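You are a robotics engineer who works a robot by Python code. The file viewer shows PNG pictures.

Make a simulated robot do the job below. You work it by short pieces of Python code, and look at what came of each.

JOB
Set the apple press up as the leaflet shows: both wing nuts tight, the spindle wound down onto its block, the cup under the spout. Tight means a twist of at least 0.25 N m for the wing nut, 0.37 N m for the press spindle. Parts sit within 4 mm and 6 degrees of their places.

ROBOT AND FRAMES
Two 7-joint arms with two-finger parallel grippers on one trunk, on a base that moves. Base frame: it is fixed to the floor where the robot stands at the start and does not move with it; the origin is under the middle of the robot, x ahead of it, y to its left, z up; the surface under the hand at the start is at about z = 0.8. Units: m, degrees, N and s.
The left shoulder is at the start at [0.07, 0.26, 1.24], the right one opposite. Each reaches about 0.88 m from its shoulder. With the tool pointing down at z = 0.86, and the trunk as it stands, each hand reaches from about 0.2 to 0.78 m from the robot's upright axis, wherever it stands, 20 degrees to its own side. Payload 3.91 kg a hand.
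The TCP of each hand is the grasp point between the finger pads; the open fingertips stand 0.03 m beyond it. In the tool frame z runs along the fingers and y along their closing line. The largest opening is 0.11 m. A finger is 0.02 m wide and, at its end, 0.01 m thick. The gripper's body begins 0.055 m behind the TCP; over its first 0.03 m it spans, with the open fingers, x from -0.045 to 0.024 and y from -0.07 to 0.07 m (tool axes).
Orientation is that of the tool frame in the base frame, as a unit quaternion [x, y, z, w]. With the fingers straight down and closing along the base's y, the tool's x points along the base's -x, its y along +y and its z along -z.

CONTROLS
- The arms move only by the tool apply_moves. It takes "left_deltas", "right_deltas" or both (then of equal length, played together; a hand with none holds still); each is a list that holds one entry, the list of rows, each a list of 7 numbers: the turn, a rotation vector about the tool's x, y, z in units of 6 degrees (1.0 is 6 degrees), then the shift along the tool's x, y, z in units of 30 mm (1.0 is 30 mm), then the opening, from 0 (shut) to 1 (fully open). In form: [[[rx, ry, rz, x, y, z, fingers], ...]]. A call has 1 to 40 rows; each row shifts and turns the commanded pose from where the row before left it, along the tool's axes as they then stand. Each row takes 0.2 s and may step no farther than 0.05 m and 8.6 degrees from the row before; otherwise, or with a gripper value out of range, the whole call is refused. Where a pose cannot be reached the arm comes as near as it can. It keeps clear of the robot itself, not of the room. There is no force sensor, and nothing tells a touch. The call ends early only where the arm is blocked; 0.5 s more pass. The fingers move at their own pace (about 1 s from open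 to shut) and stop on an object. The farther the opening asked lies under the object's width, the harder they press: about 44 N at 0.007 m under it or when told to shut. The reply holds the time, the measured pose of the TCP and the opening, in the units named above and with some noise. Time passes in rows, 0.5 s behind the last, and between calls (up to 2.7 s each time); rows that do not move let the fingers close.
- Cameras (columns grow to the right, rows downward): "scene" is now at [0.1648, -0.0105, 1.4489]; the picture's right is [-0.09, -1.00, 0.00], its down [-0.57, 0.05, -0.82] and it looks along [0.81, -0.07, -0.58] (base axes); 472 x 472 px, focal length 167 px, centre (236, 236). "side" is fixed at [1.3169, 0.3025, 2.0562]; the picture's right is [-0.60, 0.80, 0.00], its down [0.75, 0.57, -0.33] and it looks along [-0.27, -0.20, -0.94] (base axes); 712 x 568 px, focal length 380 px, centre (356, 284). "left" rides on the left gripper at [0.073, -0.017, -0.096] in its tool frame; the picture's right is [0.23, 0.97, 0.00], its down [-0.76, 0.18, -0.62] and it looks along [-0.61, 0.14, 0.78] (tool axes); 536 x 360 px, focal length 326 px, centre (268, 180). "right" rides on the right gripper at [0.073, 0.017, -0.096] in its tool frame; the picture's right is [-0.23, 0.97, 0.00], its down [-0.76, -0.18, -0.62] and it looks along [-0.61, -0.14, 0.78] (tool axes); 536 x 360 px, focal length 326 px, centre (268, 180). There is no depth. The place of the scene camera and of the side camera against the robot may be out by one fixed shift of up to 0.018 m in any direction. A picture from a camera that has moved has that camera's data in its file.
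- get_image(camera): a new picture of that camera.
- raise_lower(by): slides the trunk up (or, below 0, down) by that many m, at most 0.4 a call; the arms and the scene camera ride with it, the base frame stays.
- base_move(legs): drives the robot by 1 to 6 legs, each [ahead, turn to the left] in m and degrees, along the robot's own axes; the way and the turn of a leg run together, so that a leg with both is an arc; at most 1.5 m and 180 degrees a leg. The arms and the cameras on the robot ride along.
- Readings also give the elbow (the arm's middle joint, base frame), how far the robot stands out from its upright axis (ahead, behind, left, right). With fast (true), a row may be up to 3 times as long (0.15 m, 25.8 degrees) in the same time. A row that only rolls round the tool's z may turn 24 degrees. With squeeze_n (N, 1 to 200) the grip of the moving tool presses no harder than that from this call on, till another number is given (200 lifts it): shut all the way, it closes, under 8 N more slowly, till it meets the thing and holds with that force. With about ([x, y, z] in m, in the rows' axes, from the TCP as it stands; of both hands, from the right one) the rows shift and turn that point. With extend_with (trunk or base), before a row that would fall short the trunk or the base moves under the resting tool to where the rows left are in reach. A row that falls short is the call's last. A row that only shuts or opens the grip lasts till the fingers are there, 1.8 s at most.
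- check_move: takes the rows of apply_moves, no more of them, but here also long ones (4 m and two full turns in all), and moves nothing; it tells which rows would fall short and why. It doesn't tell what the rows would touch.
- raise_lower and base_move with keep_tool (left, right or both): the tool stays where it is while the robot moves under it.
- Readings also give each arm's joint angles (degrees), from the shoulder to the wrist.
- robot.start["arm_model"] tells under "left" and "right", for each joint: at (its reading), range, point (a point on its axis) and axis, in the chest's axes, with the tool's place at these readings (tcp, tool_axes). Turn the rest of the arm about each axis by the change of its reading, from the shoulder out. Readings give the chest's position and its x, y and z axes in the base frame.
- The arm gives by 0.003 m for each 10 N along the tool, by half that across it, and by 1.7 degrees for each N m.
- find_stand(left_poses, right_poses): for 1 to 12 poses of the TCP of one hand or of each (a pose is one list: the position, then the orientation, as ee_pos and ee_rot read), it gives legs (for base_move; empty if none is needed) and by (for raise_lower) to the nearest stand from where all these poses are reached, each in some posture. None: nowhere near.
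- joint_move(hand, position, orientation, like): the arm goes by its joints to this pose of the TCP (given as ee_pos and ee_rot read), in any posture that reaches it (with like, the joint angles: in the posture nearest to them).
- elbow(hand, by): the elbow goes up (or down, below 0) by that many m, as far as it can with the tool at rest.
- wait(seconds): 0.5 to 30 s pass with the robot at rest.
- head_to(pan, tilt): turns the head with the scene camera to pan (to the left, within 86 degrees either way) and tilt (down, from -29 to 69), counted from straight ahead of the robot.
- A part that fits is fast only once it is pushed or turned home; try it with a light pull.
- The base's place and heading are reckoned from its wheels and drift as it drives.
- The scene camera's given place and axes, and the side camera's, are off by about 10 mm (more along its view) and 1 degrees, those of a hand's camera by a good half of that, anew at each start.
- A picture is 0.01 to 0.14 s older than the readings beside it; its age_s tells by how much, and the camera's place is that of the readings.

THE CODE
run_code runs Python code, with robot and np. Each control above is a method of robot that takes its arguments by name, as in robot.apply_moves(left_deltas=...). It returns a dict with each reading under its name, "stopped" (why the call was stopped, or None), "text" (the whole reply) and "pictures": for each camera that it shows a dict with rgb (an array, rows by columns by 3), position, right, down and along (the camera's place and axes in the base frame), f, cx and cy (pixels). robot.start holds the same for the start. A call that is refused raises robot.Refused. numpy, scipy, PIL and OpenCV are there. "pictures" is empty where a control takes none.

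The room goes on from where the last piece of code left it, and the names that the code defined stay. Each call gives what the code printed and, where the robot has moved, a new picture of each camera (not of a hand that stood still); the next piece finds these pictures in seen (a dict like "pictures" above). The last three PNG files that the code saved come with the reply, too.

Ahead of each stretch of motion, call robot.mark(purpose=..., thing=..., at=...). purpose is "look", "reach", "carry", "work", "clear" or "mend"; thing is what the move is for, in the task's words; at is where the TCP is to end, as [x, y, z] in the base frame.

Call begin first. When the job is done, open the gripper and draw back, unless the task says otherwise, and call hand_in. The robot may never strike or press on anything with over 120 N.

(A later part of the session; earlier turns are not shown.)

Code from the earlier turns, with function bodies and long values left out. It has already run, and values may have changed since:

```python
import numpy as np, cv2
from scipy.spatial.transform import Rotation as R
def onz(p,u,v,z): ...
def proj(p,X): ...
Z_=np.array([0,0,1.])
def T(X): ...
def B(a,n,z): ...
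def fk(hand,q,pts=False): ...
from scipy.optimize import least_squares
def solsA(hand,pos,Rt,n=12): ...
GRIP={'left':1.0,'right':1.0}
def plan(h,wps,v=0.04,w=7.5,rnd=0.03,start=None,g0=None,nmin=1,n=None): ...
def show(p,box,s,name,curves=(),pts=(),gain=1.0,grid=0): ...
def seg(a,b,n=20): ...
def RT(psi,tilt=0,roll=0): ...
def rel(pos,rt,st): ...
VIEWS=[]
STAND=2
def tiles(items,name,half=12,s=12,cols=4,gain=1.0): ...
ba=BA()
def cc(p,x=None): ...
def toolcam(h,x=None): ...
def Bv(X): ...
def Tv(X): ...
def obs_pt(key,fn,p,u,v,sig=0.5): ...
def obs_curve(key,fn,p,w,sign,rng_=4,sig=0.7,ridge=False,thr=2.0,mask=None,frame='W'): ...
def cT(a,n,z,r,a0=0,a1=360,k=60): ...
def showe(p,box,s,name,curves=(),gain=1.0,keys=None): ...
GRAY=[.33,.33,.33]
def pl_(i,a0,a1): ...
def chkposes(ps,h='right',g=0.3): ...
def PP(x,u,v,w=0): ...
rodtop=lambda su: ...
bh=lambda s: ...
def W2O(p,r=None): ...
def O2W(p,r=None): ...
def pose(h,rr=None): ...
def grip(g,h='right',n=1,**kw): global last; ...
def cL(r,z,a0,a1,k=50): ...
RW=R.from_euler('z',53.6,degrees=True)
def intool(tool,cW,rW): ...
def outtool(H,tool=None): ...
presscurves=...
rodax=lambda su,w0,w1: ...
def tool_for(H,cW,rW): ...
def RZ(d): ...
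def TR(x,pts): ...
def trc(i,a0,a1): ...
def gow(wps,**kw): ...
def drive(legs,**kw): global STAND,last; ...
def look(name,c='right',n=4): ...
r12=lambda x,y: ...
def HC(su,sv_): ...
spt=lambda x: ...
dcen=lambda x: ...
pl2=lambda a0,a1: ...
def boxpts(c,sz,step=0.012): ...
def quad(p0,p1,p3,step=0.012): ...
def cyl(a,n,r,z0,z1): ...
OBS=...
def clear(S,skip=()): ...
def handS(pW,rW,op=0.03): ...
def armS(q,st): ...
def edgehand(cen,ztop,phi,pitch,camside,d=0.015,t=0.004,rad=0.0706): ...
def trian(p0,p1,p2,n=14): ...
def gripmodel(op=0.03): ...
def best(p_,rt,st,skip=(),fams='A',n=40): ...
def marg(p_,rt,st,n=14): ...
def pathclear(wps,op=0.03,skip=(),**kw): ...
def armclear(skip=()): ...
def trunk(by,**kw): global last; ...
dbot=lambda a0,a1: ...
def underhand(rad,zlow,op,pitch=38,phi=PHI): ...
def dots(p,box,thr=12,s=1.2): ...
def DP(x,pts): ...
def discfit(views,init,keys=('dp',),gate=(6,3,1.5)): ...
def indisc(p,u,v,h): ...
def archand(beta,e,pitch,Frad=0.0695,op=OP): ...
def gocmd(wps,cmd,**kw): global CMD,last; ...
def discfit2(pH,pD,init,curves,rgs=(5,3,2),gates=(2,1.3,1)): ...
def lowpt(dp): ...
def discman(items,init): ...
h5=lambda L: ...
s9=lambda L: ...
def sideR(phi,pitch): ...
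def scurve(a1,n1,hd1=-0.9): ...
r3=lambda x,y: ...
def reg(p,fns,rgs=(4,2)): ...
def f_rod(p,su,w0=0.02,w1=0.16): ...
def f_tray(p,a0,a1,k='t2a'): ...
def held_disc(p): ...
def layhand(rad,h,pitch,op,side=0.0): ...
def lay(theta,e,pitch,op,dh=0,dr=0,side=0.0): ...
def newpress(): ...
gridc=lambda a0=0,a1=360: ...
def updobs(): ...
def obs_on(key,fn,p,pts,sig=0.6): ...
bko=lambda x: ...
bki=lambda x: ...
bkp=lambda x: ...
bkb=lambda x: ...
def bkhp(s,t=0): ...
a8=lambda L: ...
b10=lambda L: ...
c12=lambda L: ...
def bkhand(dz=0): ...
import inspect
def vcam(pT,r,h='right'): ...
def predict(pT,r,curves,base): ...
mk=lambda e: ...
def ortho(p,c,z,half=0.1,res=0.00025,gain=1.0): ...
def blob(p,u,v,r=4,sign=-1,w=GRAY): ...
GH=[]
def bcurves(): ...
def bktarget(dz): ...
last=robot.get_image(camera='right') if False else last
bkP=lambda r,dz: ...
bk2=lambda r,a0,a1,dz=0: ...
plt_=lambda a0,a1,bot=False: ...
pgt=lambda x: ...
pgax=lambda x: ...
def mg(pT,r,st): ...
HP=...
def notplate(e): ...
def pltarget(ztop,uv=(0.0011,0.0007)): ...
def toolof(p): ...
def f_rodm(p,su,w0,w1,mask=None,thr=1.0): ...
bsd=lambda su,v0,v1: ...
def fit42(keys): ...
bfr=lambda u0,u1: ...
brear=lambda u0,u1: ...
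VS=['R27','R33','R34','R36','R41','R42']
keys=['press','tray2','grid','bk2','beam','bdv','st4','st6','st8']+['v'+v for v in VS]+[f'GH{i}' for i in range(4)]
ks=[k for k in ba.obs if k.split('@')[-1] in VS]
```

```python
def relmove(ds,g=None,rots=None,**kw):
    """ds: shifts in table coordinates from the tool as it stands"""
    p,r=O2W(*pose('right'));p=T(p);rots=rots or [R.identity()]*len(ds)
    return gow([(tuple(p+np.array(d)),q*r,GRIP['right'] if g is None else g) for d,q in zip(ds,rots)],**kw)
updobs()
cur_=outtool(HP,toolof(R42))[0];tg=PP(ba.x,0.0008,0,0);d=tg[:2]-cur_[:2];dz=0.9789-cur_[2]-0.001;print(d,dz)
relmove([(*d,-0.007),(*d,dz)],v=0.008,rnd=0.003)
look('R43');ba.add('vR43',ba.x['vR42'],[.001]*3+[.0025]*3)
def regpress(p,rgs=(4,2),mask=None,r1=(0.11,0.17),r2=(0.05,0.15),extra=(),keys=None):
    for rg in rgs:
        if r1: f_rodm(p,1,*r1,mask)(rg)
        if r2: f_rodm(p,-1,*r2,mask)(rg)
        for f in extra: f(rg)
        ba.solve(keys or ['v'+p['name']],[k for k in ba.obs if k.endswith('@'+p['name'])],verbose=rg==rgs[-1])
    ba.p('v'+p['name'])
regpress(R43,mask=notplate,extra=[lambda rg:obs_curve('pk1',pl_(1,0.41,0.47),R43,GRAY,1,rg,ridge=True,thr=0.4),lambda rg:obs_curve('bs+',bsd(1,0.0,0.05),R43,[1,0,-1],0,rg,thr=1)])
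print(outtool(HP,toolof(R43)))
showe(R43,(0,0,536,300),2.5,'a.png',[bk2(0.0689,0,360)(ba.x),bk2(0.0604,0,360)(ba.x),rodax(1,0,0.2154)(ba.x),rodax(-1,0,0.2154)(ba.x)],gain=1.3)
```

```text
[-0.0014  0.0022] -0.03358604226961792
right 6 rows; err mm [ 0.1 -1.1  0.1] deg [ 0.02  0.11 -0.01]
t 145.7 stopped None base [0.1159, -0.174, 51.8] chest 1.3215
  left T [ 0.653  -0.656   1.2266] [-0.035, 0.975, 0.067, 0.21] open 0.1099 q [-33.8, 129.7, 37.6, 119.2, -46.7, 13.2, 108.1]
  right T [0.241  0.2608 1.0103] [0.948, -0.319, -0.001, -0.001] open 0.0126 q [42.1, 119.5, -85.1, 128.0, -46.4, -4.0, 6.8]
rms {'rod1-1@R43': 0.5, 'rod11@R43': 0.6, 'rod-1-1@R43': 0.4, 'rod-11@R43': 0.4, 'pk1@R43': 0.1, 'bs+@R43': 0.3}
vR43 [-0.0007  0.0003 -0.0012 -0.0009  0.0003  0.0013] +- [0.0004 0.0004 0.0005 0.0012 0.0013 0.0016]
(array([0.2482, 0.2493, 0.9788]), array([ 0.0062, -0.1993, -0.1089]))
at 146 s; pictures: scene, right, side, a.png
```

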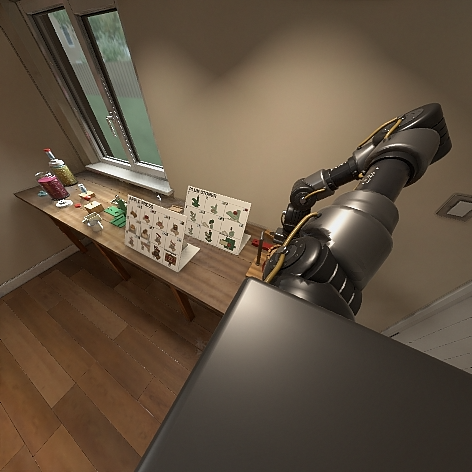

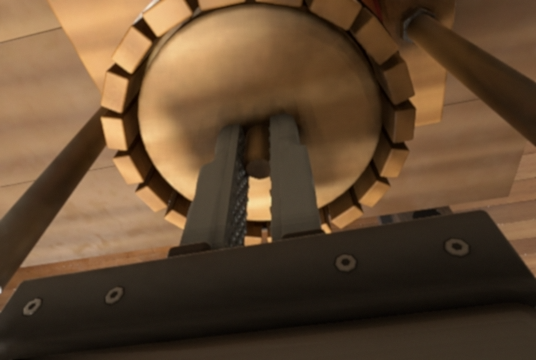

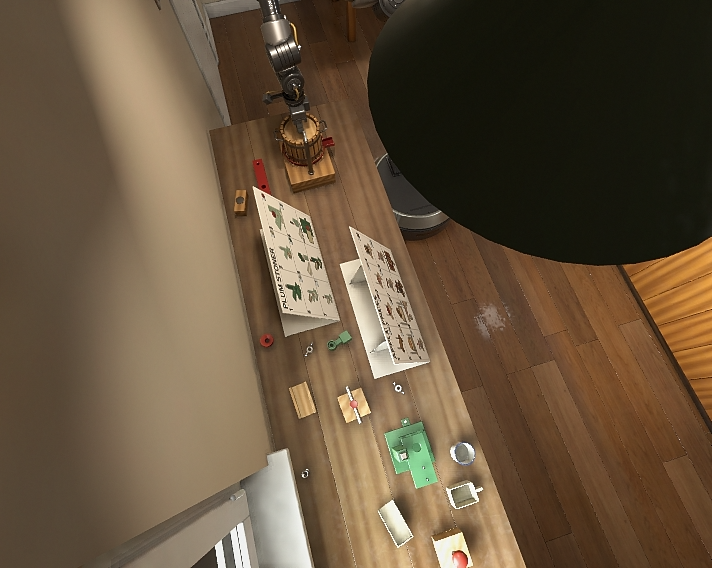

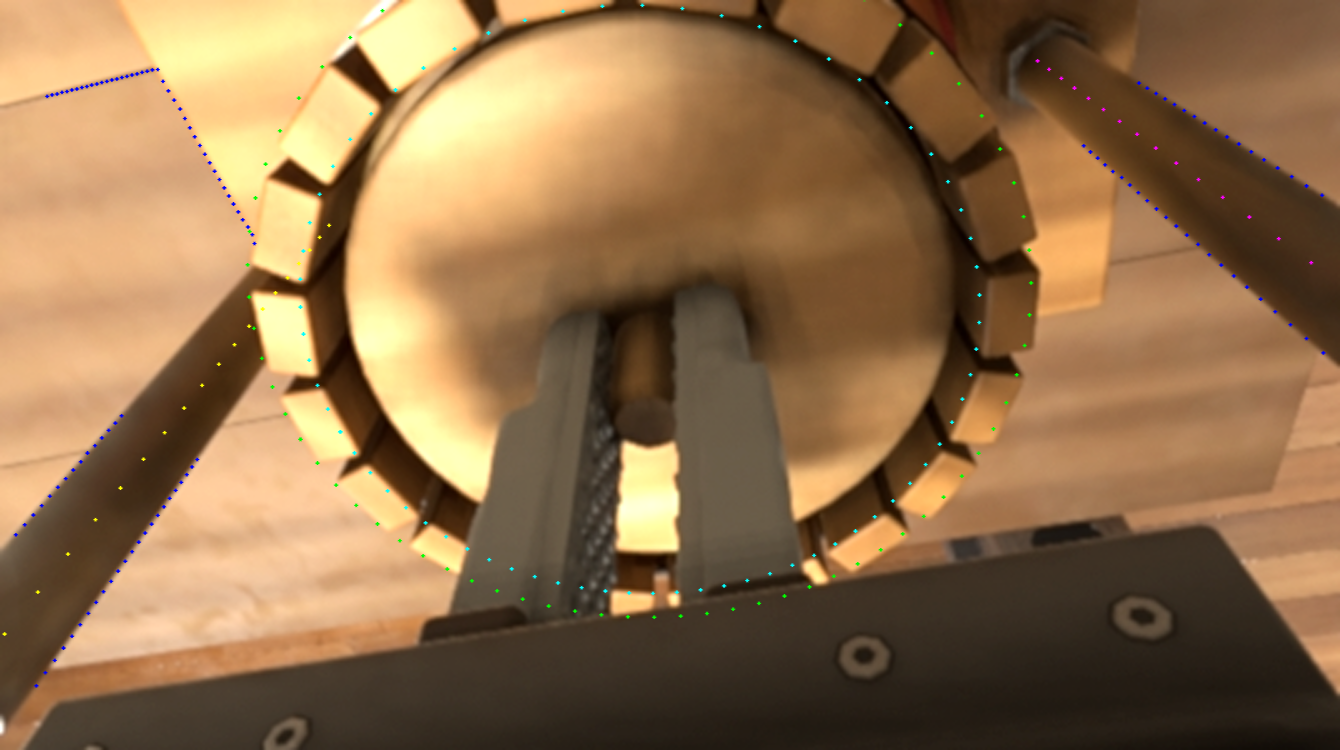

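```python
its=[]
for v in VIEWS:
    if v['cam']!='right': continue
    c_=cc(v);X=B(0.375,0.538,0.83)
    if (X-c_['position'])@c_['along']<0.05: continue
    u,w=proj(c_,X[None])[0]
    if 10<u<526 and 10<w<270-0.15*u: its.append((v,u,w));print(v['name'],round(u),round(w),T(c_['position']))
tiles(its,'a.png',half=45,s=4,cols=4)
```

```text
R24 333 40 [0.1729 0.0721 1.2516]
R25 267 98 [0.1697 0.0817 0.9828]
R26 129 159 [0.1729 0.1137 0.9903]
R27 91 159 [0.1755 0.137  1.1203]
at 146 s; pictures: a.png
```

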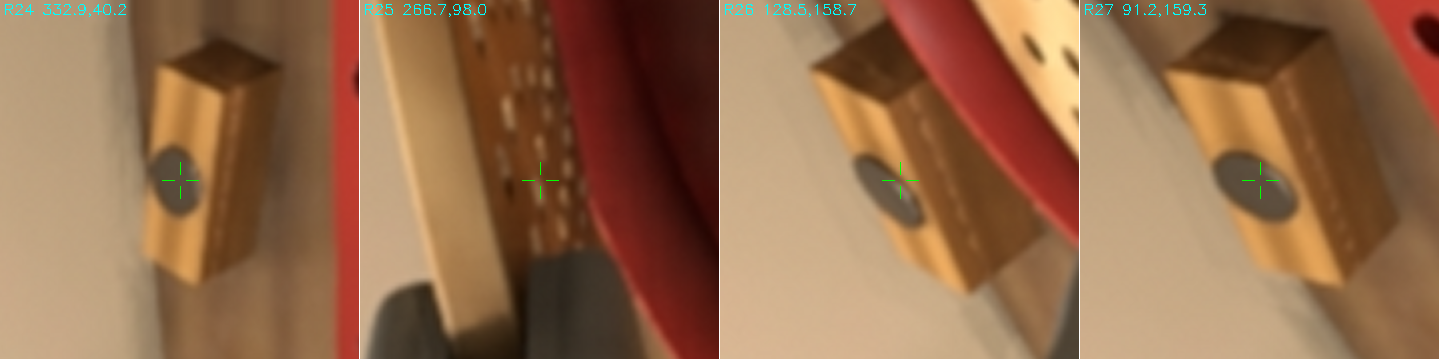

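```python
ba.add('blk',[0.375,0.538,0.27,0.045,0.02,0.035],[.02,.02,.2,.01,.01,.01])
def BL(x,u,v,w):
    a,n,t=x['blk'][:3];u,v,w=np.broadcast_arrays(u,v,w);return np.stack([a+u*np.cos(t)-v*np.sin(t),n+u*np.sin(t)+v*np.cos(t),x['zt'][0]+w],-1)
blc=lambda su,sv_,top:(lambda x:BL(x,su*x['blk'][3],sv_*x['blk'][4],top*x['blk'][5]))
cs=dict(A=(-1,1,1),B=(-1,-1,1),C=(1,-1,1),D=(1,1,1),a=(-1,1,0),b=(-1,-1,0),c=(1,-1,0))
data={'R24':((332.9,40.2),dict(A=(159,66),B=(224,94),C=(199,287),D=(141,256),b=(283,66),c=(254,252),a=(219,39))),'R26':((128.5,158.7),dict(A=(91,67),B=(167,105),C=(248,295))),'R27':((91.2,159.3),dict(A=(87,69),B=(187,87),C=(263,288),b=(250,32),c=(318,219),a=(158,15)))}
ks=[]
for nm,((u0,v0),dd) in data.items():
    for k,(i,j) in dd.items(): obs_pt('blk'+k,blc(*cs[k]),globals()[nm],u0+(i-180)/4,v0+(j-180)/4,0.8);ks.append(f'blk{k}@{nm}')
ba.solve(['blk'],ks);ba.p('blk');print(np.degrees(ba.x['blk'][2]))
print('table rear edge', T(onz(cc(R33),180+808/3,358/3,0.799)),T(onz(cc(R33),180+855/3,0,0.799)),T(onz(cc(R34),180+1058/3,570/3,0.799)))
print(OBS['wall'].min(0),OBS['wall'].max(0))
tiles([(R33,452,110),(R33,368,140),(R34,520,170)],'a.png',half=30,s=6,cols=3)
```

```text
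rms {'blkA@R24': 0.5, 'blkB@R24': 0.8, 'blkC@R24': 0.3, 'blkD@R24': 1.1, 'blkb@R24': 0.7, 'blkc@R24': 1.0, 'blka@R24': 0.6, 'blkA@R26': 0.4, 'blkB@R26': 0.5, 'blkC@R26': 0.4, 'blkA@R27': 0.3, 'blkB@R27': 0.9, 'blkC@R27': 0.8, 'blkb@R27': 0.3, 'blkc@R27': 1.0, 'blka@R27': 0.4}
blk [0.3727 0.5318 0.2783 0.0445 0.0186 0.0363] +- [0.0005 0.0007 0.0095 0.0005 0.0004 0.0006]
15.947863659731787
table rear edge [-0.0196  0.5957  0.799 ] [0.1807 0.5959 0.799 ] [-0.0232  0.5959  0.799 ]
[0.    0.605 0.8  ] [1.6  0.63 1.4 ]
at 146 s; pictures: a.png
```

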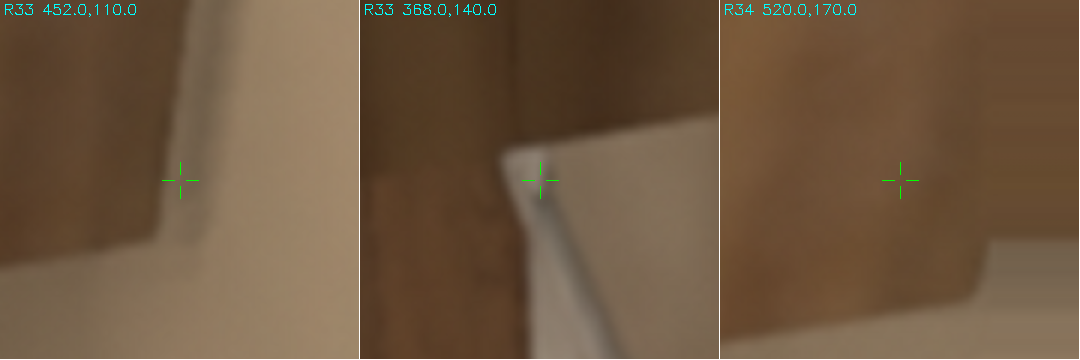

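```python
print('skirting',[T(onz(cc(R33),u,v,0.0)) for u,v in[(367,170),(368,220)]])
def st_now(ch=None):
    x,y,h=last['robot x, y, heading'];s=T(O2W([x,y,0]));return (s[0],s[1],h-53.6+np.degrees(ba.x[f'st{STAND}'][2]),ch or last['chest position'][2])
print(st_now())
def blkgrasp(tilt=22,back=0.0):
    b=ba.x['blk'];psi=90-np.degrees(b[2]);r=RT(psi,tilt)
    # middle of the pad contact on the block's middle line, 26 mm over its bottom; tip centre 18 mm over the bottom
    tip=B(b[0],b[1],ba.x['zt'][0]+0.018);zt_=r.apply([0,0,1]);hz=zt_-Z_*(zt_@Z_);tip=tip+hz*0.009
    return tuple(T(tip-zt_*(0.03+back))),r
OBS['basket']=np.vstack([cT(*PP(ba.x,0.001,0)[:2],z,r,0,360,60) for z,r in((0.9888,0.069),(0.9888,0.06),(0.95,0.071),(0.9,0.071))])
for tl in(20,24,28):
    pg_,rg_=blkgrasp(tl);Hk=intool((B(*pg_),rg_),B(*BL(ba.x,0,0,0)),RW*R.from_euler('z',-ba.x['blk'][2]))
    out=[]
    for ang in(-90,90):
        pw,rw=tool_for(Hk,B(*PP(ba.x,0,0,0.111)),RW*R.from_euler('z',ang,degrees=True));out.append((mg(T(pw),rw,st_now()),mg(T(pw)+[0,0,0.05],rw,st_now()),clear(handS(pw,rw,0.1))[:2]))
    print(tl,mg(pg_,rg_,st_now()),clear(handS(B(*pg_),rg_,0.11))[:3],out)
```

```text
skirting [array([-0.7602,  0.6018,  0.    ]), array([-1.1332,  0.5926,  0.    ])]
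(np.float64(0.1259689163433979), np.float64(-0.34927194664846084), np.float64(-0.8189297439959441), 1.3215)
20 (21, -42) [(0.018, 'table'), (0.025, 'wall'), (0.042, 'plum')] [((20, 108), (18, 108), [(0.009, 'basket'), (0.023, 'rods')]), ((15, -98), (12, -96), [(0.009, 'basket'), (0.022, 'rods')])]
24 (31, 3) [(0.017, 'table'), (0.036, 'plum'), (0.036, 'wall')] [((21, 111), (19, 110), [(0.008, 'basket'), (0.016, 'rods')]), ((15, -102), (6, -100), [(0.009, 'basket'), (0.014, 'rods')])]
28 (40, -5) [(0.017, 'table'), (0.031, 'plum'), (0.046, 'wall')] [((23, 113), (20, 111), [(0.008, 'basket'), (0.008, 'rods')]), ((16, -103), (13, -101), [(0.006, 'rods'), (0.008, 'basket')])]
at 146 s; pictures: none, as the robot has not moved
```

```python
pg_,rg_=blkgrasp(22);ph_,_=blkgrasp(22,0.06)
pn=T(O2W(pose('right')[0]))
wps=[((pn[0],pn[1],1.07),RT(90),0.3),((0.29,0.40,1.05),RT(84,10),0.7),(ph_,rg_,1.0)]
print(pathclear(wps));print(chkposes([W2O(B(*w[0]),w[1]) for w in wps]+[W2O(B(*pg_),rg_)]))
```

```text
[(0.032, 'plum'), (0.042, 'basket'), (0.046, 'rods'), (0.053, 'wall')]
every row is in reach
at 146 s; pictures: scene, side
```

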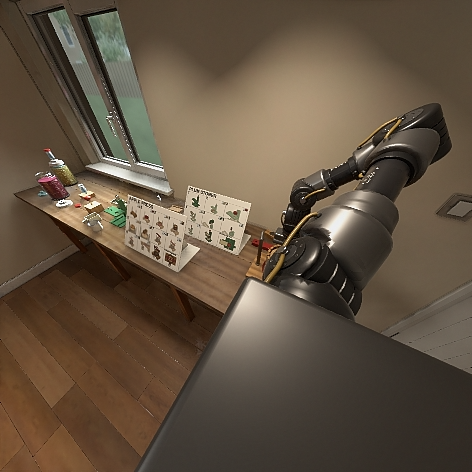

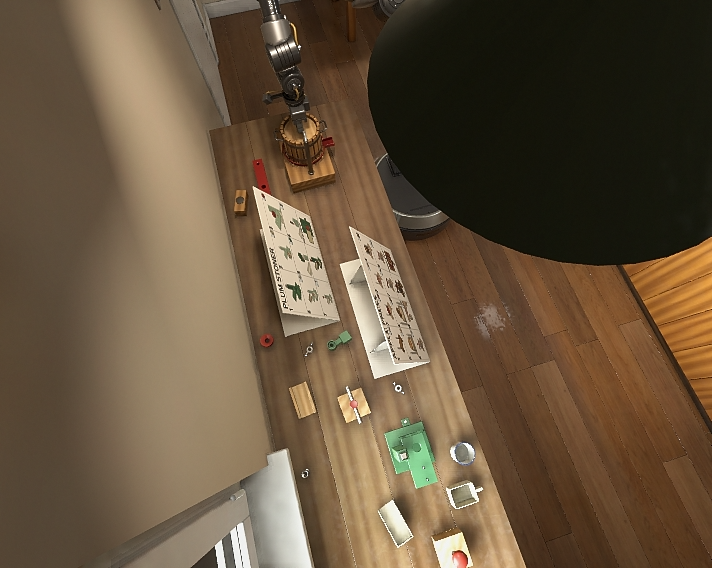

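```python
def armq(q,h='right'):
    p,Rt,J=fk(h,q,True);C=np.array(last['chest axes']).T
    sh,el,wr,tp=[T(O2W(C@x_+last['chest position'])) for x_ in(J[1][0],J[3][0],J[5][0],p)]
    S=np.vstack([np.c_[seg(sh,el,12),np.full(12,0.06)],np.c_[seg(el,wr,12),np.full(12,0.045)],[[*el,0.07]],[[*wr,0.055]]])
    return el,wr,clear(S)[:2]
for P_ in(ph_,pg_):
    Q,_=solsA('right',*rel(B(*P_),rg_,st_now()),n=14)
    for q in Q[np.argsort(Q[:,2])]: print(q.round(),*armq(q))
    print()
```

```text
[  90.   79. -144.   60.  -43.    2.    6.] [0.2733 0.282  1.2963] [0.3968 0.4354 1.0763] [(0.04, 'plum'), (0.098, 'rods')]
[ 15.  79. -35.  53. -61. -18. -18.] [0.2308 0.2811 1.2401] [0.3968 0.4354 1.0763] [(0.04, 'plum'), (0.088, 'rods')]
[  7.  76. -19.  51. -64. -24. -23.] [0.2245 0.2783 1.2256] [0.3968 0.4354 1.0763] [(0.04, 'plum'), (0.085, 'rods')]

[ 47.  72. -98.  38. -43.   5.  -6.] [0.2877 0.2648 1.2194] [0.3906 0.457  1.0207] [(0.048, 'plum'), (0.061, 'rods')]
[ 31.  70. -60.  32. -52.  -7. -25.] [0.2762 0.2612 1.1987] [0.3906 0.457  1.0207] [(0.048, 'plum'), (0.054, 'rods')]
[ 29.  70. -53.  31. -53. -10. -28.] [0.2742 0.2604 1.1952] [0.3906 0.457  1.0207] [(0.048, 'plum'), (0.053, 'rods')]
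[ 26.  69. -46.  30. -53. -13. -32.] [0.272  0.2597 1.1917] [0.3906 0.457  1.0207] [(0.048, 'plum'), (0.052, 'rods')]
[ 23.  68. -38.  29. -54. -17. -36.] [0.2688 0.2588 1.1873] [0.3906 0.457  1.0207] [(0.048, 'plum'), (0.051, 'rods')]
at 146 s; pictures: none, as the robot has not moved
```

```python
robot.mark(purpose='clear',thing='round plate',at=[float(v) for v in W2O(B(pn[0],pn[1],1.07))])
grip(0.3)
robot.mark(purpose='reach',thing='wooden block',at=[float(v) for v in W2O(B(*pg_))])
gow(wps,v=0.035,rnd=0.03)
armclear()
look('R44')
def blkcurves(x):
    l,w,h=x['blk'][3:];return [np.vstack([seg(BL(x,*p_,z),BL(x,*q_,z),20) for p_,q_ in(((-l,-w),(l,-w)),((l,-w),(l,w)),((l,w),(-l,w)),((-l,w),(-l,-w)))]) for z in(h,0)]
showe(R44,(0,0,536,300),2.5,'a.png',blkcurves(ba.x)+[np.array([bh(s)(ba.x) for s in(-1,0,1)])])
```

```text
opening 0.0328 stopped None T [0.248  0.248  1.0116]
right 14 rows; err mm [-0.5  0.4 -0.3] deg [-0.34 -0.04  0.28]
t 149.8 stopped None base [0.1158, -0.1741, 51.8] chest 1.3221
  left T [ 0.653  -0.6564  1.2265] [-0.035, 0.975, 0.067, 0.21] open 0.1099 q [-34.0, 129.7, 37.5, 119.3, -46.6, 13.0, 108.1]
  right T [0.3688 0.516  0.8999] [0.878, -0.438, 0.172, 0.087] open 0.1079 q [33.4, 80.9, -63.3, 54.7, -57.1, -11.9, -11.0]
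elbow [0.2435 0.2829 1.257 ] wrist [0.4016 0.4331 1.076 ] arm [(0.046, 'plum'), (0.09, 'rods')] hand [(0.032, 'plum'), (0.054, 'wall'), (0.073, 'table')]
at 150 s; pictures: scene, right, side, a.png
```

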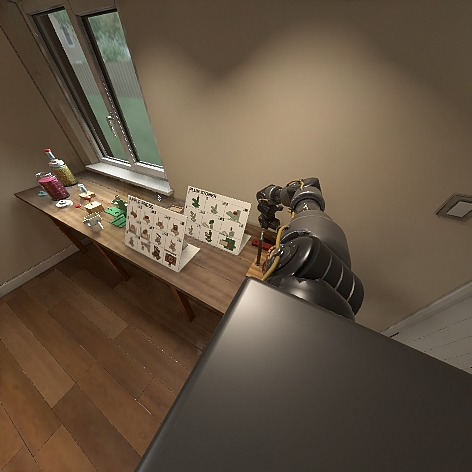

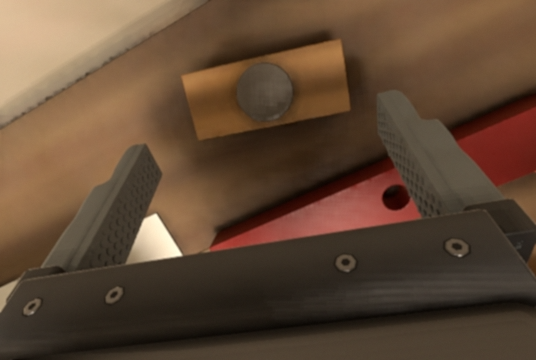

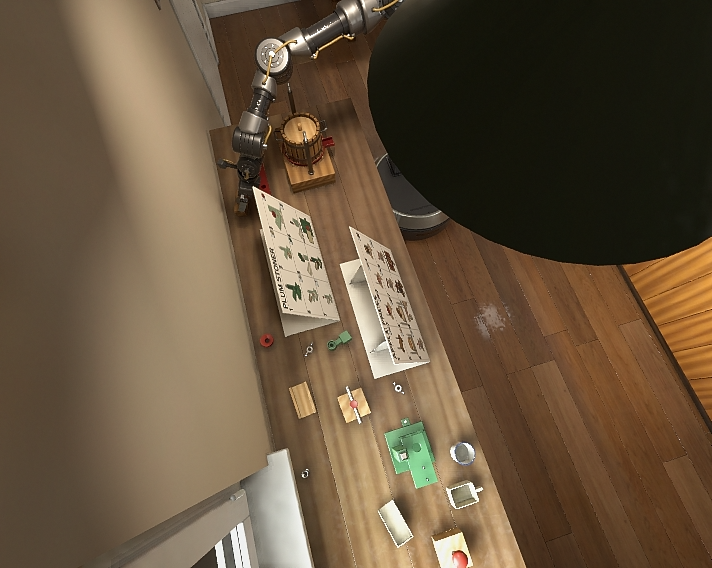

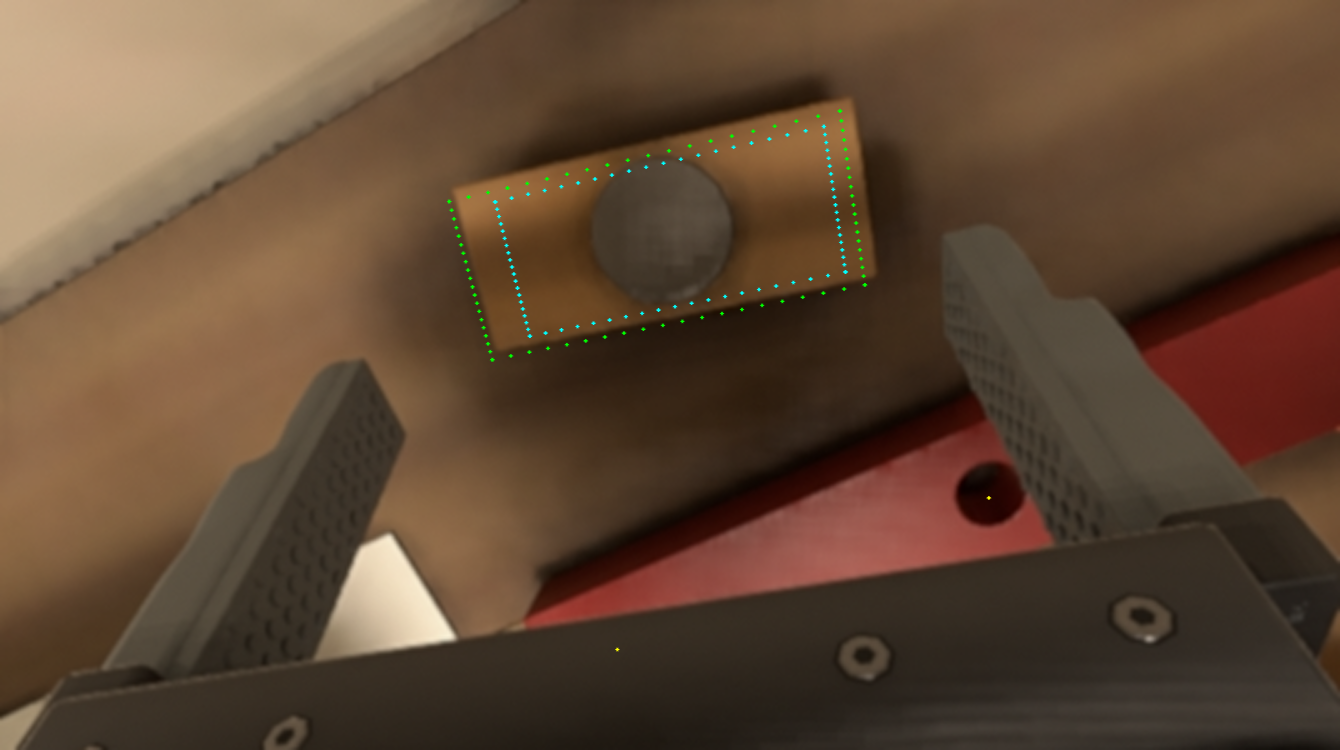

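```python
for k in list(ba.obs):
    if k.startswith('blk'): ba.obs.pop(k)
ba.add('blk',ba.x['blk'].copy(),[.005,.005,.05,.001,.001,.0007])
for k,(i,j) in dict(D=(452,190),A=(852,98),B=(877,275),C=(495,353)).items(): obs_pt('blk'+k,blc(*cs[k]),R44,i/2.5,j/2.5,0.6)
ba.solve(['blk'],[k for k in ba.obs if k.startswith('blk')]);ba.p('blk')
pg_,rg_=blkgrasp(22);print(pg_)
gow([(pg_,rg_,1.0)],v=0.02)
grip(0)
look('R45');TOOL45=O2W(*pose('right'))
HK0=intool(TOOL45,B(*BL(ba.x,0,0,0)),RW*R.from_euler('z',-ba.x['blk'][2]))
l_,w_,h_=ba.x['blk'][3:]
def rect(l,w,z,n=20): return np.vstack([seg([*p_,z],[*q_,z],n) for p_,q_ in(((-l,-w),(l,-w)),((l,-w),(l,w)),((l,w),(-l,w)),((-l,w),(-l,-w)))])
show(dict(toolcam('right'),rgb=R45['rgb']),(0,0,536,300),2.5,'a.png',[HK0[0]+HK0[1].apply(rect(l_,w_,h_))],gain=1.4);print(HK0[0])
```

```text
rms {'blkD@R44': 0.3, 'blkA@R44': 0.2, 'blkB@R44': 0.3, 'blkC@R44': 0.4}
blk [0.3702 0.5329 0.279  0.0452 0.0189 0.0364] +- [0.0002 0.0002 0.0034 0.0002 0.0002 0.0007]
(np.float64(0.37236827788380467), np.float64(0.5253465432918498), np.float64(0.8447533269602803))
right 5 rows; err mm [0.9 0.6 0.7] deg [ 0.13 -0.04 -0.08]
t 151.1 stopped None base [0.1159, -0.174, 51.8] chest 1.3221
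  left T [ 0.6531 -0.6563  1.2265] [-0.035, 0.975, 0.067, 0.21] open 0.1099 q [-34.0, 129.7, 37.5, 119.3, -46.6, 13.0, 108.1]
  right T [0.3611 0.54   0.845 ] [0.877, -0.441, 0.17, 0.085] open 0.1079 q [34.0, 70.5, -66.1, 32.1, -50.7, -4.8, -22.0]
opening 0.0895 stopped None T [0.3736 0.5254 0.8459]
[-0.01    0.0013  0.0466]
at 152 s; pictures: scene, right, side, a.png
```

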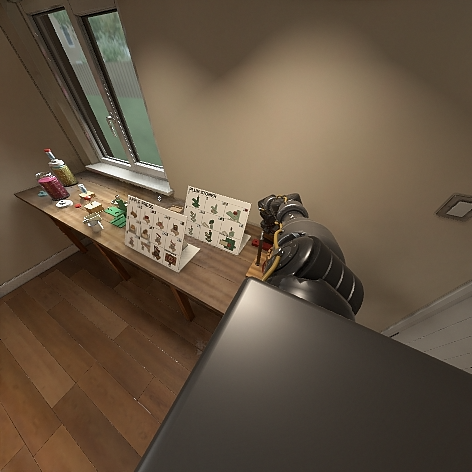

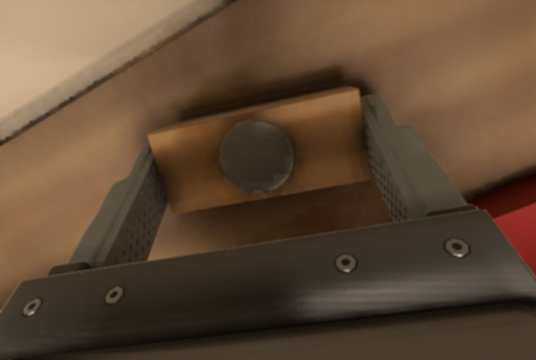

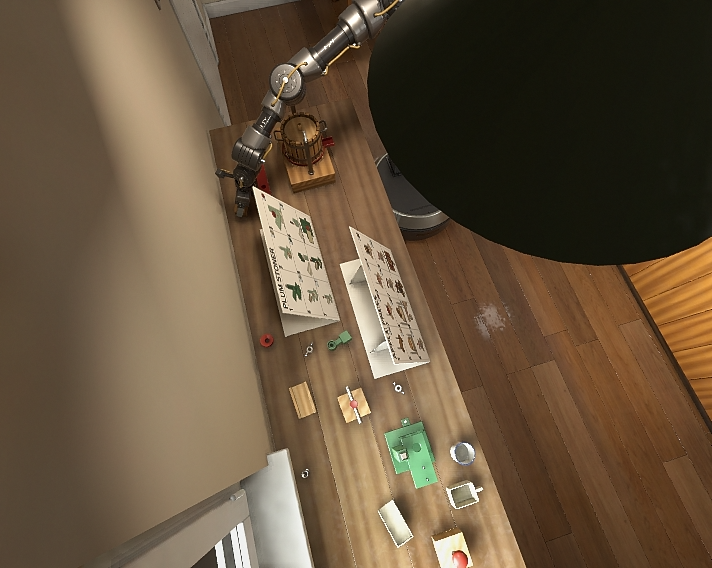

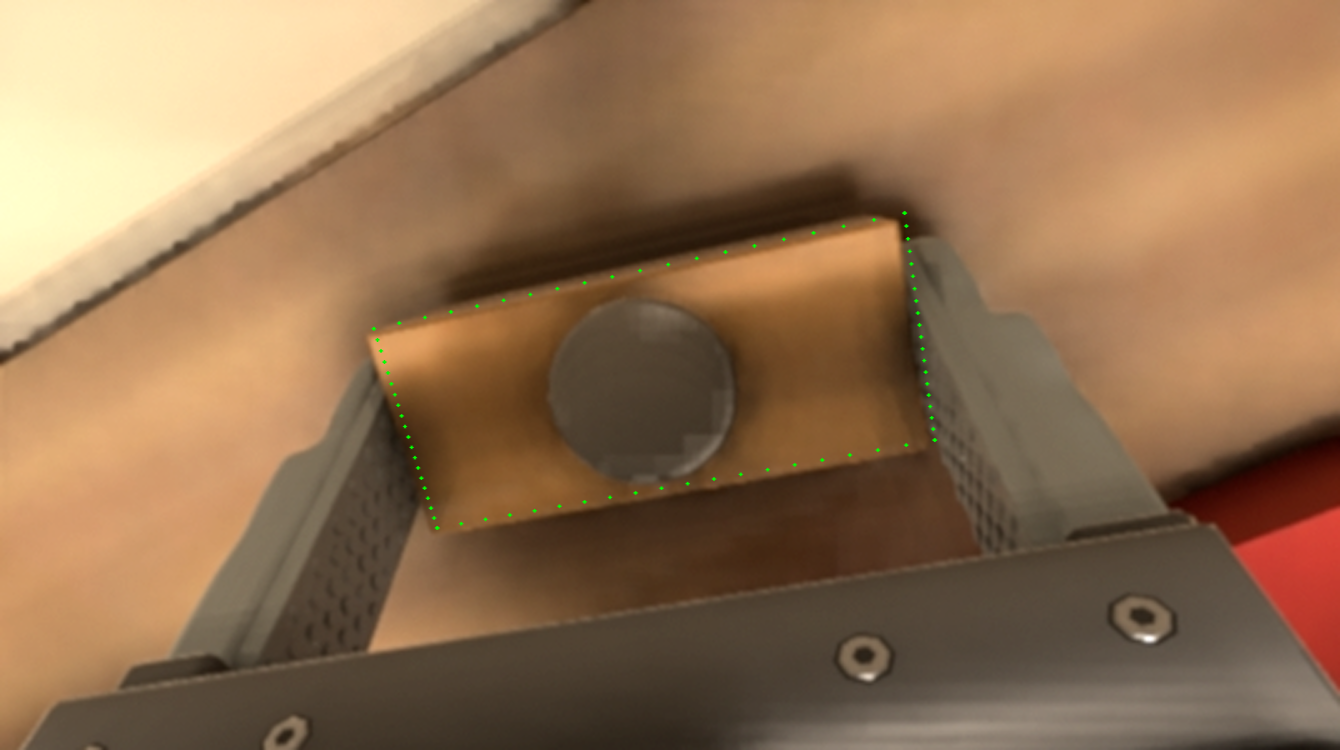

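```python
def held_pts(H,items,sig,cam='right'):
    def tf(v): return H[0]+v[:3],R.from_rotvec(v[3:])*H[1]
    def f(v):
        c_,r_=tf(v);return np.r_[np.concatenate([(proj(toolcam(cam),(c_+r_.apply(X))[None])[0]-uv)/0.6 for X,uv in items]),v/np.array(sig)]
    s=least_squares(f,np.zeros(6),x_scale=sig);print('held',s.x.round(4),'res',s.fun[:-6].round(1));return tf(s.x)
HK=held_pts(HK0,[([l_,w_,h_],np.array([368,338])/2.5),([-l_,w_,h_],np.array([897,222])/2.5),([-l_,-w_,h_],np.array([925,448])/2.5),([l_,-w_,h_],np.array([433,532])/2.5)],[.002,.002,.001,.005,.002,.005]);print(HK[0])
def blktarget(zb,uv=(0.0003,0.0006)):
    pw,rw=tool_for(HK,B(*PP(ba.x,*uv,zb-ba.x['press'][3])),RW*R.from_euler('z',-90-np.degrees(ba.x['press'][2]),degrees=True));return tuple(T(pw)),rw
ph_,rh_=blktarget(1.015)
robot.mark(purpose='carry',thing='wooden block',at=[float(v) for v in W2O(B(*blktarget(0.9789)[0]))])
wps=[((0.368,0.515,0.90),rg_,0),((0.275,0.40,1.08),RT(35,22),0),((ph_[0],ph_[1]+0.02,1.085),rh_,0),(ph_,rh_,0,0.02)]
OBS['basket']=np.vstack([OBS['basket'],cT(*PP(ba.x,0,0)[:2],0.977,0.092,0,360,60)])
print(pathclear([(w[0],w[1],0.81) for w in wps],rnd=0.03,g0=0.81));print(ph_)
```

```text
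held [-0.0258 -0.0087  0.036   0.0478  0.0226  0.0401] res [  77.7  112.2  -21.3  144.2  -54.6 -116.6    4.9 -119.8]
[-0.0357 -0.0074  0.0826]
[(0.032, 'wall'), (0.036, 'table'), (0.04, 'plum'), (0.061, 'rods')]
(np.float64(0.24368423614717555), np.float64(0.24710248448869382), np.float64(1.105153936628811))
at 152 s; pictures: none, as the robot has not moved
```

```python
HK=held_pts(HK0,[([l_,-w_,h_],np.array([368,338])/2.5),([-l_,-w_,h_],np.array([897,222])/2.5),([-l_,w_,h_],np.array([925,448])/2.5),([l_,w_,h_],np.array([433,532])/2.5)],[.002,.002,.001,.005,.002,.005]);print(HK[0])
ph_,rh_=blktarget(1.015)
robot.mark(purpose='carry',thing='wooden block',at=[float(v) for v in W2O(B(*blktarget(0.9789)[0]))])
wps=[((0.368,0.515,0.90),rg_,0),((0.275,0.40,1.08),RT(35,22),0),((ph_[0],ph_[1]+0.02,1.085),rh_,0),(ph_,rh_,0,0.02)]
print(pathclear([(w[0],w[1],0.81) for w in wps],rnd=0.03,g0=0.81));print(ph_)
pl=plan('right',[(*W2O(B(*w[0]),w[1]),*w[2:]) for w in wps],v=0.035,rnd=0.03)
for p,r,g in pl:
    p,r=O2W(p,r);S=np.c_[Tv(p+r.apply(HK[0]+HK[1].apply(rect(l_,w_,0,6)))),np.zeros(24)];print(T(p).round(3),clear(S)[:2])
```

```text
held [-0.0012 -0.0014 -0.0001 -0.0012  0.0004 -0.0002] res [ 0.7 -1.2 -0.9  0.4  0.8 -0.4 -0.5  1.1]
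[-0.0112 -0.0001  0.0465]
[(0.032, 'wall'), (0.035, 'table'), (0.04, 'plum'), (0.043, 'rods')]
(np.float64(0.2550831246680538), np.float64(0.24905132745212846), np.float64(1.062286541180476))
[0.372 0.523 0.861] [(0.014, 'table'), (0.054, 'wall')]
[0.368 0.515 0.891] [(0.045, 'table'), (0.06, 'wall')]
[0.357 0.502 0.921] [(0.069, 'wall'), (0.074, 'table')]
[0.344 0.485 0.947] [(0.082, 'wall'), (0.1, 'table')]
[0.33  0.469 0.973] [(0.097, 'wall'), (0.113, 'basket')]
[0.317 0.452 0.999] [(0.084, 'basket'), (0.111, 'wall')]
[0.304 0.435 1.025] [(0.058, 'basket'), (0.125, 'wall')]
[0.29  0.419 1.051] [(0.046, 'basket'), (0.14, 'wall')]
[0.278 0.398 1.073] [(0.051, 'basket'), (0.134, 'rods')]
[0.271 0.375 1.081] [(0.047, 'basket'), (0.117, 'rods')]
[0.267 0.348 1.082] [(0.046, 'basket'), (0.1, 'rods')]
[0.263 0.321 1.083] [(0.047, 'basket'), (0.087, 'rods')]
[0.259 0.294 1.084] [(0.048, 'basket'), (0.081, 'rods')]
[0.256 0.27  1.078] [(0.042, 'basket'), (0.082, 'rods')]
[0.255 0.255 1.068] [(0.033, 'basket'), (0.082, 'rods')]
[0.255 0.249 1.062] [(0.028, 'basket'), (0.082, 'rods')]
at 152 s; pictures: none, as the robot has not moved
```

```python
gow(wps,v=0.035,rnd=0.03)
armclear()
look('R46');ba.add('vR46',np.zeros(6),[.0015]*3+[.003]*3)
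ba.add('pl2c',[0.0003,0.0006,0.111],[.003,.003,.002])
plP=lambda a0,a1:(lambda x:PP(x,*(cL(0.0573,x['pl2c'][2],a0,a1,60)+[*x['pl2c'][:2],0]).T))
print(outtool(HK))
showe(R46,(0,0,536,300),2.5,'a.png',[bk2(0.0689,0,360)(ba.x),bk2(0.0604,0,360)(ba.x),plP(0,360)(ba.x),rodax(1,0,0.2154)(ba.x),rodax(-1,0,0.2154)(ba.x),presscurves(ba.x)[0]],gain=1.3)
```

```text
right 16 rows; err mm [ 0.1  0.9 -1. ] deg [-0.15  0.23  0.22]
t 155.9 stopped None base [0.1159, -0.174, 51.8] chest 1.3211
  left T [ 0.6529 -0.656   1.2267] [-0.035, 0.975, 0.067, 0.21] open 0.1099 q [-33.9, 129.7, 37.6, 119.2, -46.7, 13.1, 108.1]
  right T [0.248  0.2622 1.0615] [-0.435, 0.88, -0.086, -0.173] open 0.0895 q [12.0, 115.0, -47.7, 125.0, -69.5, 10.2, 109.4]
elbow [0.1763 0.2644 1.4614] wrist [0.3276 0.2476 1.2373] arm [(0.111, 'rods'), (0.204, 'basket')] hand [(0.041, 'rods'), (0.045, 'basket'), (0.166, 'board')]
(array([0.2487, 0.2487, 1.014 ]), array([ -0.1322,   0.2801, -89.9144]))
at 156 s; pictures: scene, right, side, a.png
```

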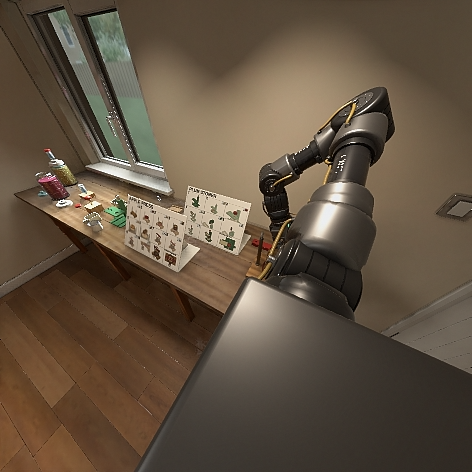

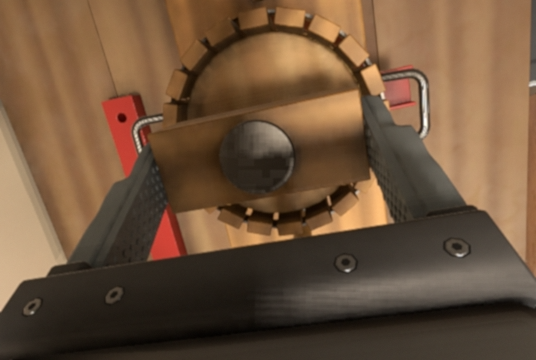

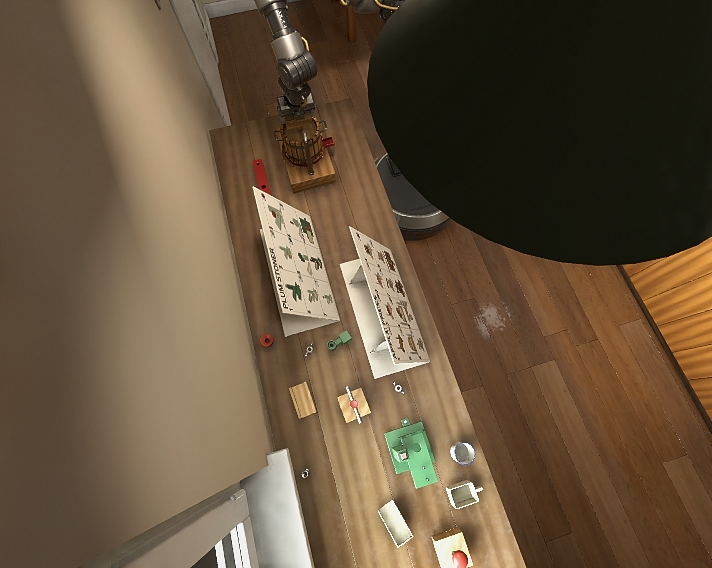

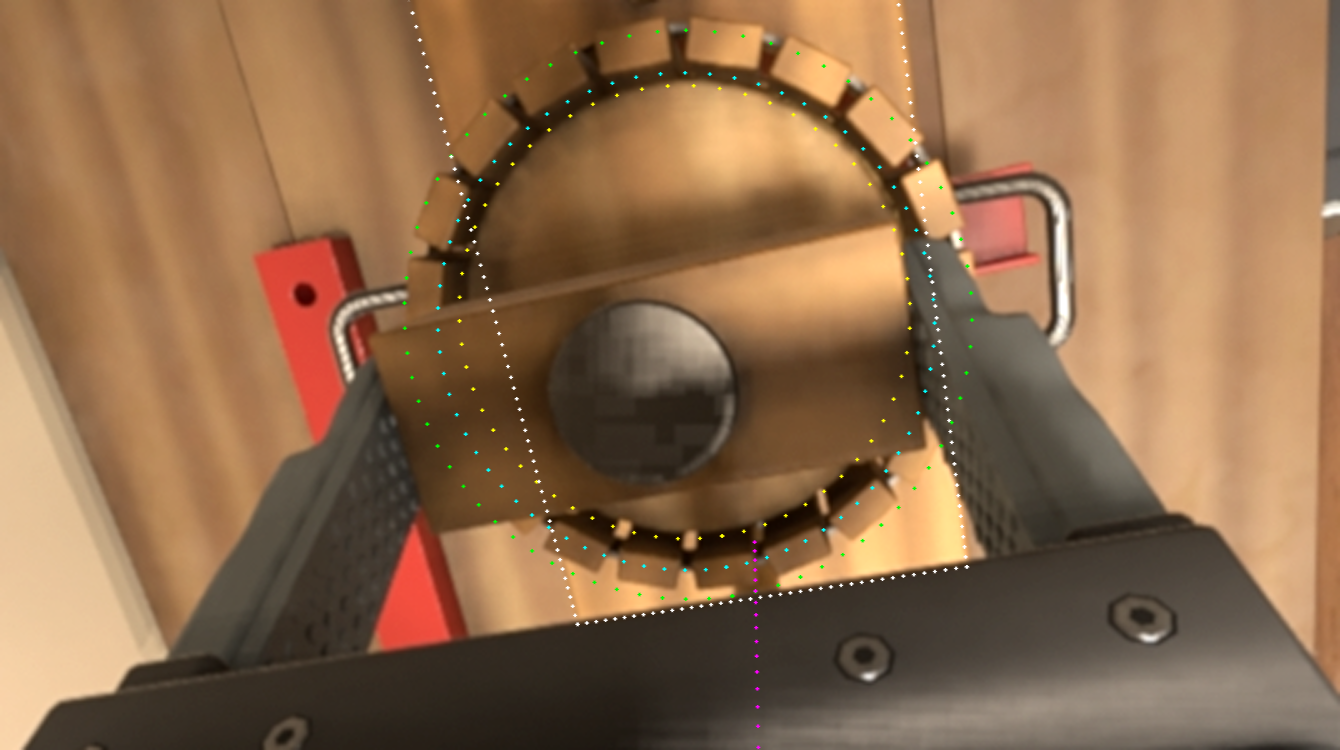

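```python
def notblk(e):
    hull=cv2.convexHull(proj(toolcam('right'),np.vstack([HK[0]+HK[1].apply(rect(l_,w_,z)) for z in(0,h_)])).astype(np.float32))
    return np.array([cv2.pointPolygonTest(hull,(float(a),float(b)),True)<-3 for a,b in e])
for rg in(3,2):
    obs_curve('bk2o',bk2(0.0689,60,260),R43,GRAY,0,rg);obs_curve('bk2o2',bk2(0.0689,-60,60),R43,GRAY,0,rg);obs_curve('bk2i',bk2(0.0604,-50,230),R43,GRAY,0,rg)
    ba.solve(['bk2','vR43','vR36','vR41'],[k for k in ba.obs if k.endswith(('@R43','@R36','@R41'))],verbose=False)
ba.p('bk2');c43=outtool(HP,toolof(R43))[0];print(c43)
ba.add('pl2c',[c43[0]-ba.x['press'][0],c43[1]-ba.x['press'][1],0.111],[.0007,.0007,.001])
for rg in(5,3,2):
    obs_curve('plA',plP(110,250),R46,GRAY,0,rg,mask=notblk);obs_curve('plB',plP(-40,30),R46,GRAY,0,rg,mask=notblk)
    obs_curve('bk2o',bk2(0.0689,100,260),R46,GRAY,0,rg,mask=notblk);obs_curve('bk2o2',bk2(0.0689,-50,40),R46,GRAY,0,rg,mask=notblk)
    obs_curve('bfr',bfr(-0.11,-0.07),R46,[1,0,-1],0,rg,thr=1)
    obs_curve('pk2',pl2(0.08,0.17),R46,GRAY,1,rg,ridge=True,thr=0.5)
    ba.solve(['vR46','pl2c'],[k for k in ba.obs if k.endswith('@R46')],verbose=rg==2)
ba.p('vR46','pl2c')
cb=outtool(HK,toolof(R46));print(cb,PP(ba.x,*ba.x['pl2c'][:2]))
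showe(R46,(140,0,400,250),4,'a.png',[bk2(0.0689,0,360)(ba.x),bk2(0.0604,0,360)(ba.x),plP(0,360)(ba.x)],gain=1.3)
```

```text
bk2 [ 0.0013 -0.0001  0.1204  0.    ] +- [0.0002 0.0001 0.0004 0.05  ]
[0.2485 0.2493 0.9782]
rms {'plA@R46': 0.5, 'plB@R46': 0.2, 'bk2o@R46': 0.5, 'bk2o2@R46': 0.3, 'bfr@R46': 0.1, 'pk2@R46': 0.1}
vR46 [ 0.      0.0011 -0.0002 -0.0018 -0.0027 -0.0025] +- [0.0004 0.0006 0.0002 0.0025 0.0019 0.0023]
pl2c [ 0.0009 -0.0004  0.1094] +- [0.0002 0.0002 0.0004]
(array([0.249 , 0.2502, 1.0135]), array([ -0.245 ,  -0.0625, -89.7562])) [0.2487 0.2483 0.8679]
at 156 s; pictures: a.png
```

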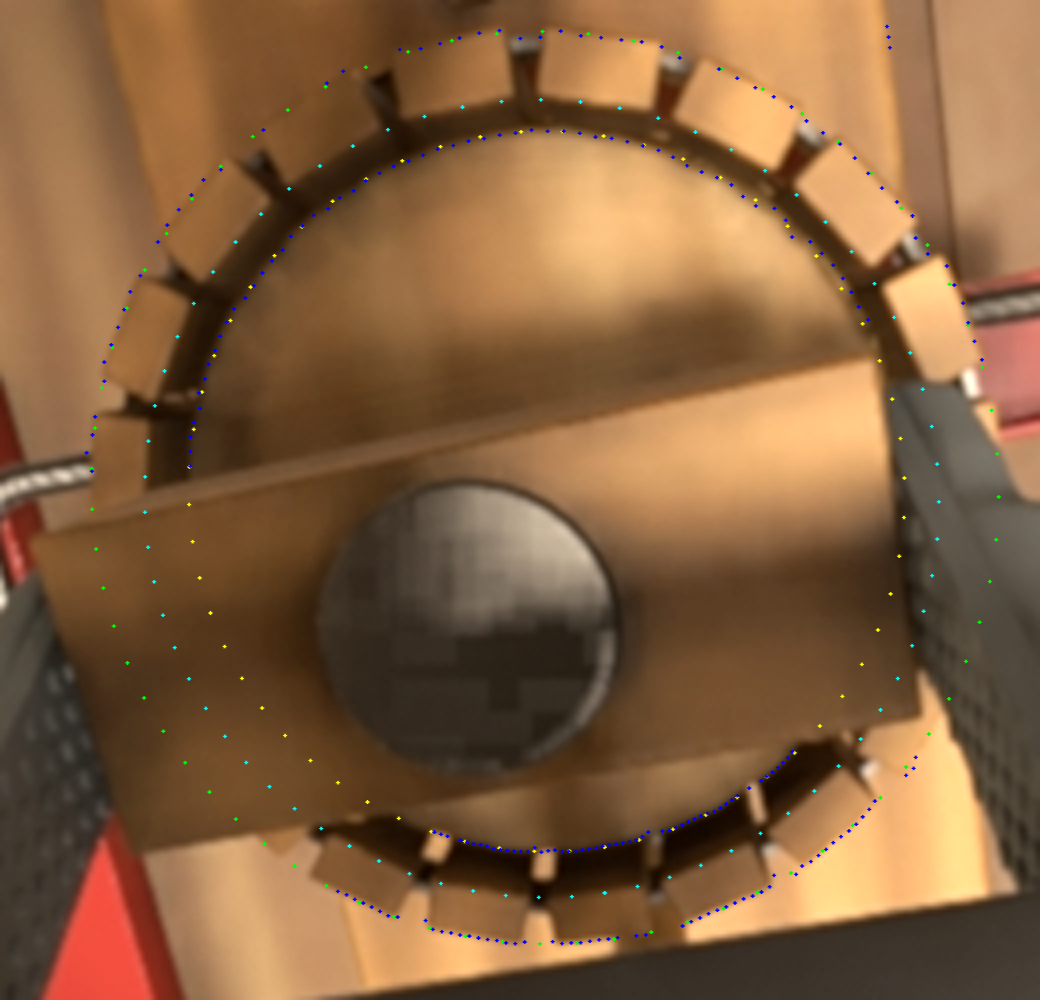

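```python
z0=T(O2W(pose('right')[0]))[2]
relmove([(-0.0003,-0.0017,-0.005),(-0.0003,-0.0017,-0.0165)],v=0.005,rnd=0.002)
look('R47');ba.add('vR47',ba.x['vR46'],[.001]*3+[.002]*3)
def regplate(p):
    for rg in(4,2):
        obs_curve('plA',plP(120,240),p,GRAY,0,rg,mask=notblk)
        obs_curve('bk2o',bk2(0.0689,100,260),p,GRAY,0,rg,mask=notblk);obs_curve('bk2o2',bk2(0.0689,-50,40),p,GRAY,0,rg,mask=notblk);obs_curve('bk2i2',bk2(0.0604,-50,40),p,GRAY,0,rg,mask=notblk)
        ba.solve(['v'+p['name']],[k for k in ba.obs if k.endswith('@'+p['name'])],verbose=rg==2)
regplate(R47);print(outtool(HK,toolof(R47)),outtool(HK))
showe(R47,(100,0,440,260),3,'a.png',[bk2(0.0689,0,360)(ba.x),plP(0,360)(ba.x),Tv(toolof(R47)[0]+toolof(R47)[1].apply(HK[0]+HK[1].apply(rect(l_,w_,h_))))],gain=1.3)
```

```text
right 5 rows; err mm [-0.5  0.3  0.2] deg [-0.02  0.08 -0.03]
t 157.1 stopped None base [0.1158, -0.174, 51.8] chest 1.321
  left T [ 0.653  -0.656   1.2266] [-0.035, 0.975, 0.067, 0.21] open 0.1099 q [-33.9, 129.7, 37.6, 119.2, -46.7, 13.1, 108.1]
  right T [0.2479 0.2598 1.0455] [-0.435, 0.88, -0.086, -0.173] open 0.0895 q [11.3, 112.8, -48.5, 124.5, -69.0, 8.1, 110.0]
rms {'plA@R47': 0.4, 'bk2o@R47': 0.7, 'bk2o2@R47': 0.4, 'bk2i2@R47': 0.4}
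(array([0.249 , 0.2482, 0.9968]), array([ -0.2269,  -0.0855, -89.7448])) (array([0.2484, 0.2464, 0.9977]), array([ -0.1483,   0.3668, -89.9445]))
at 157 s; pictures: scene, right, side, a.png
```

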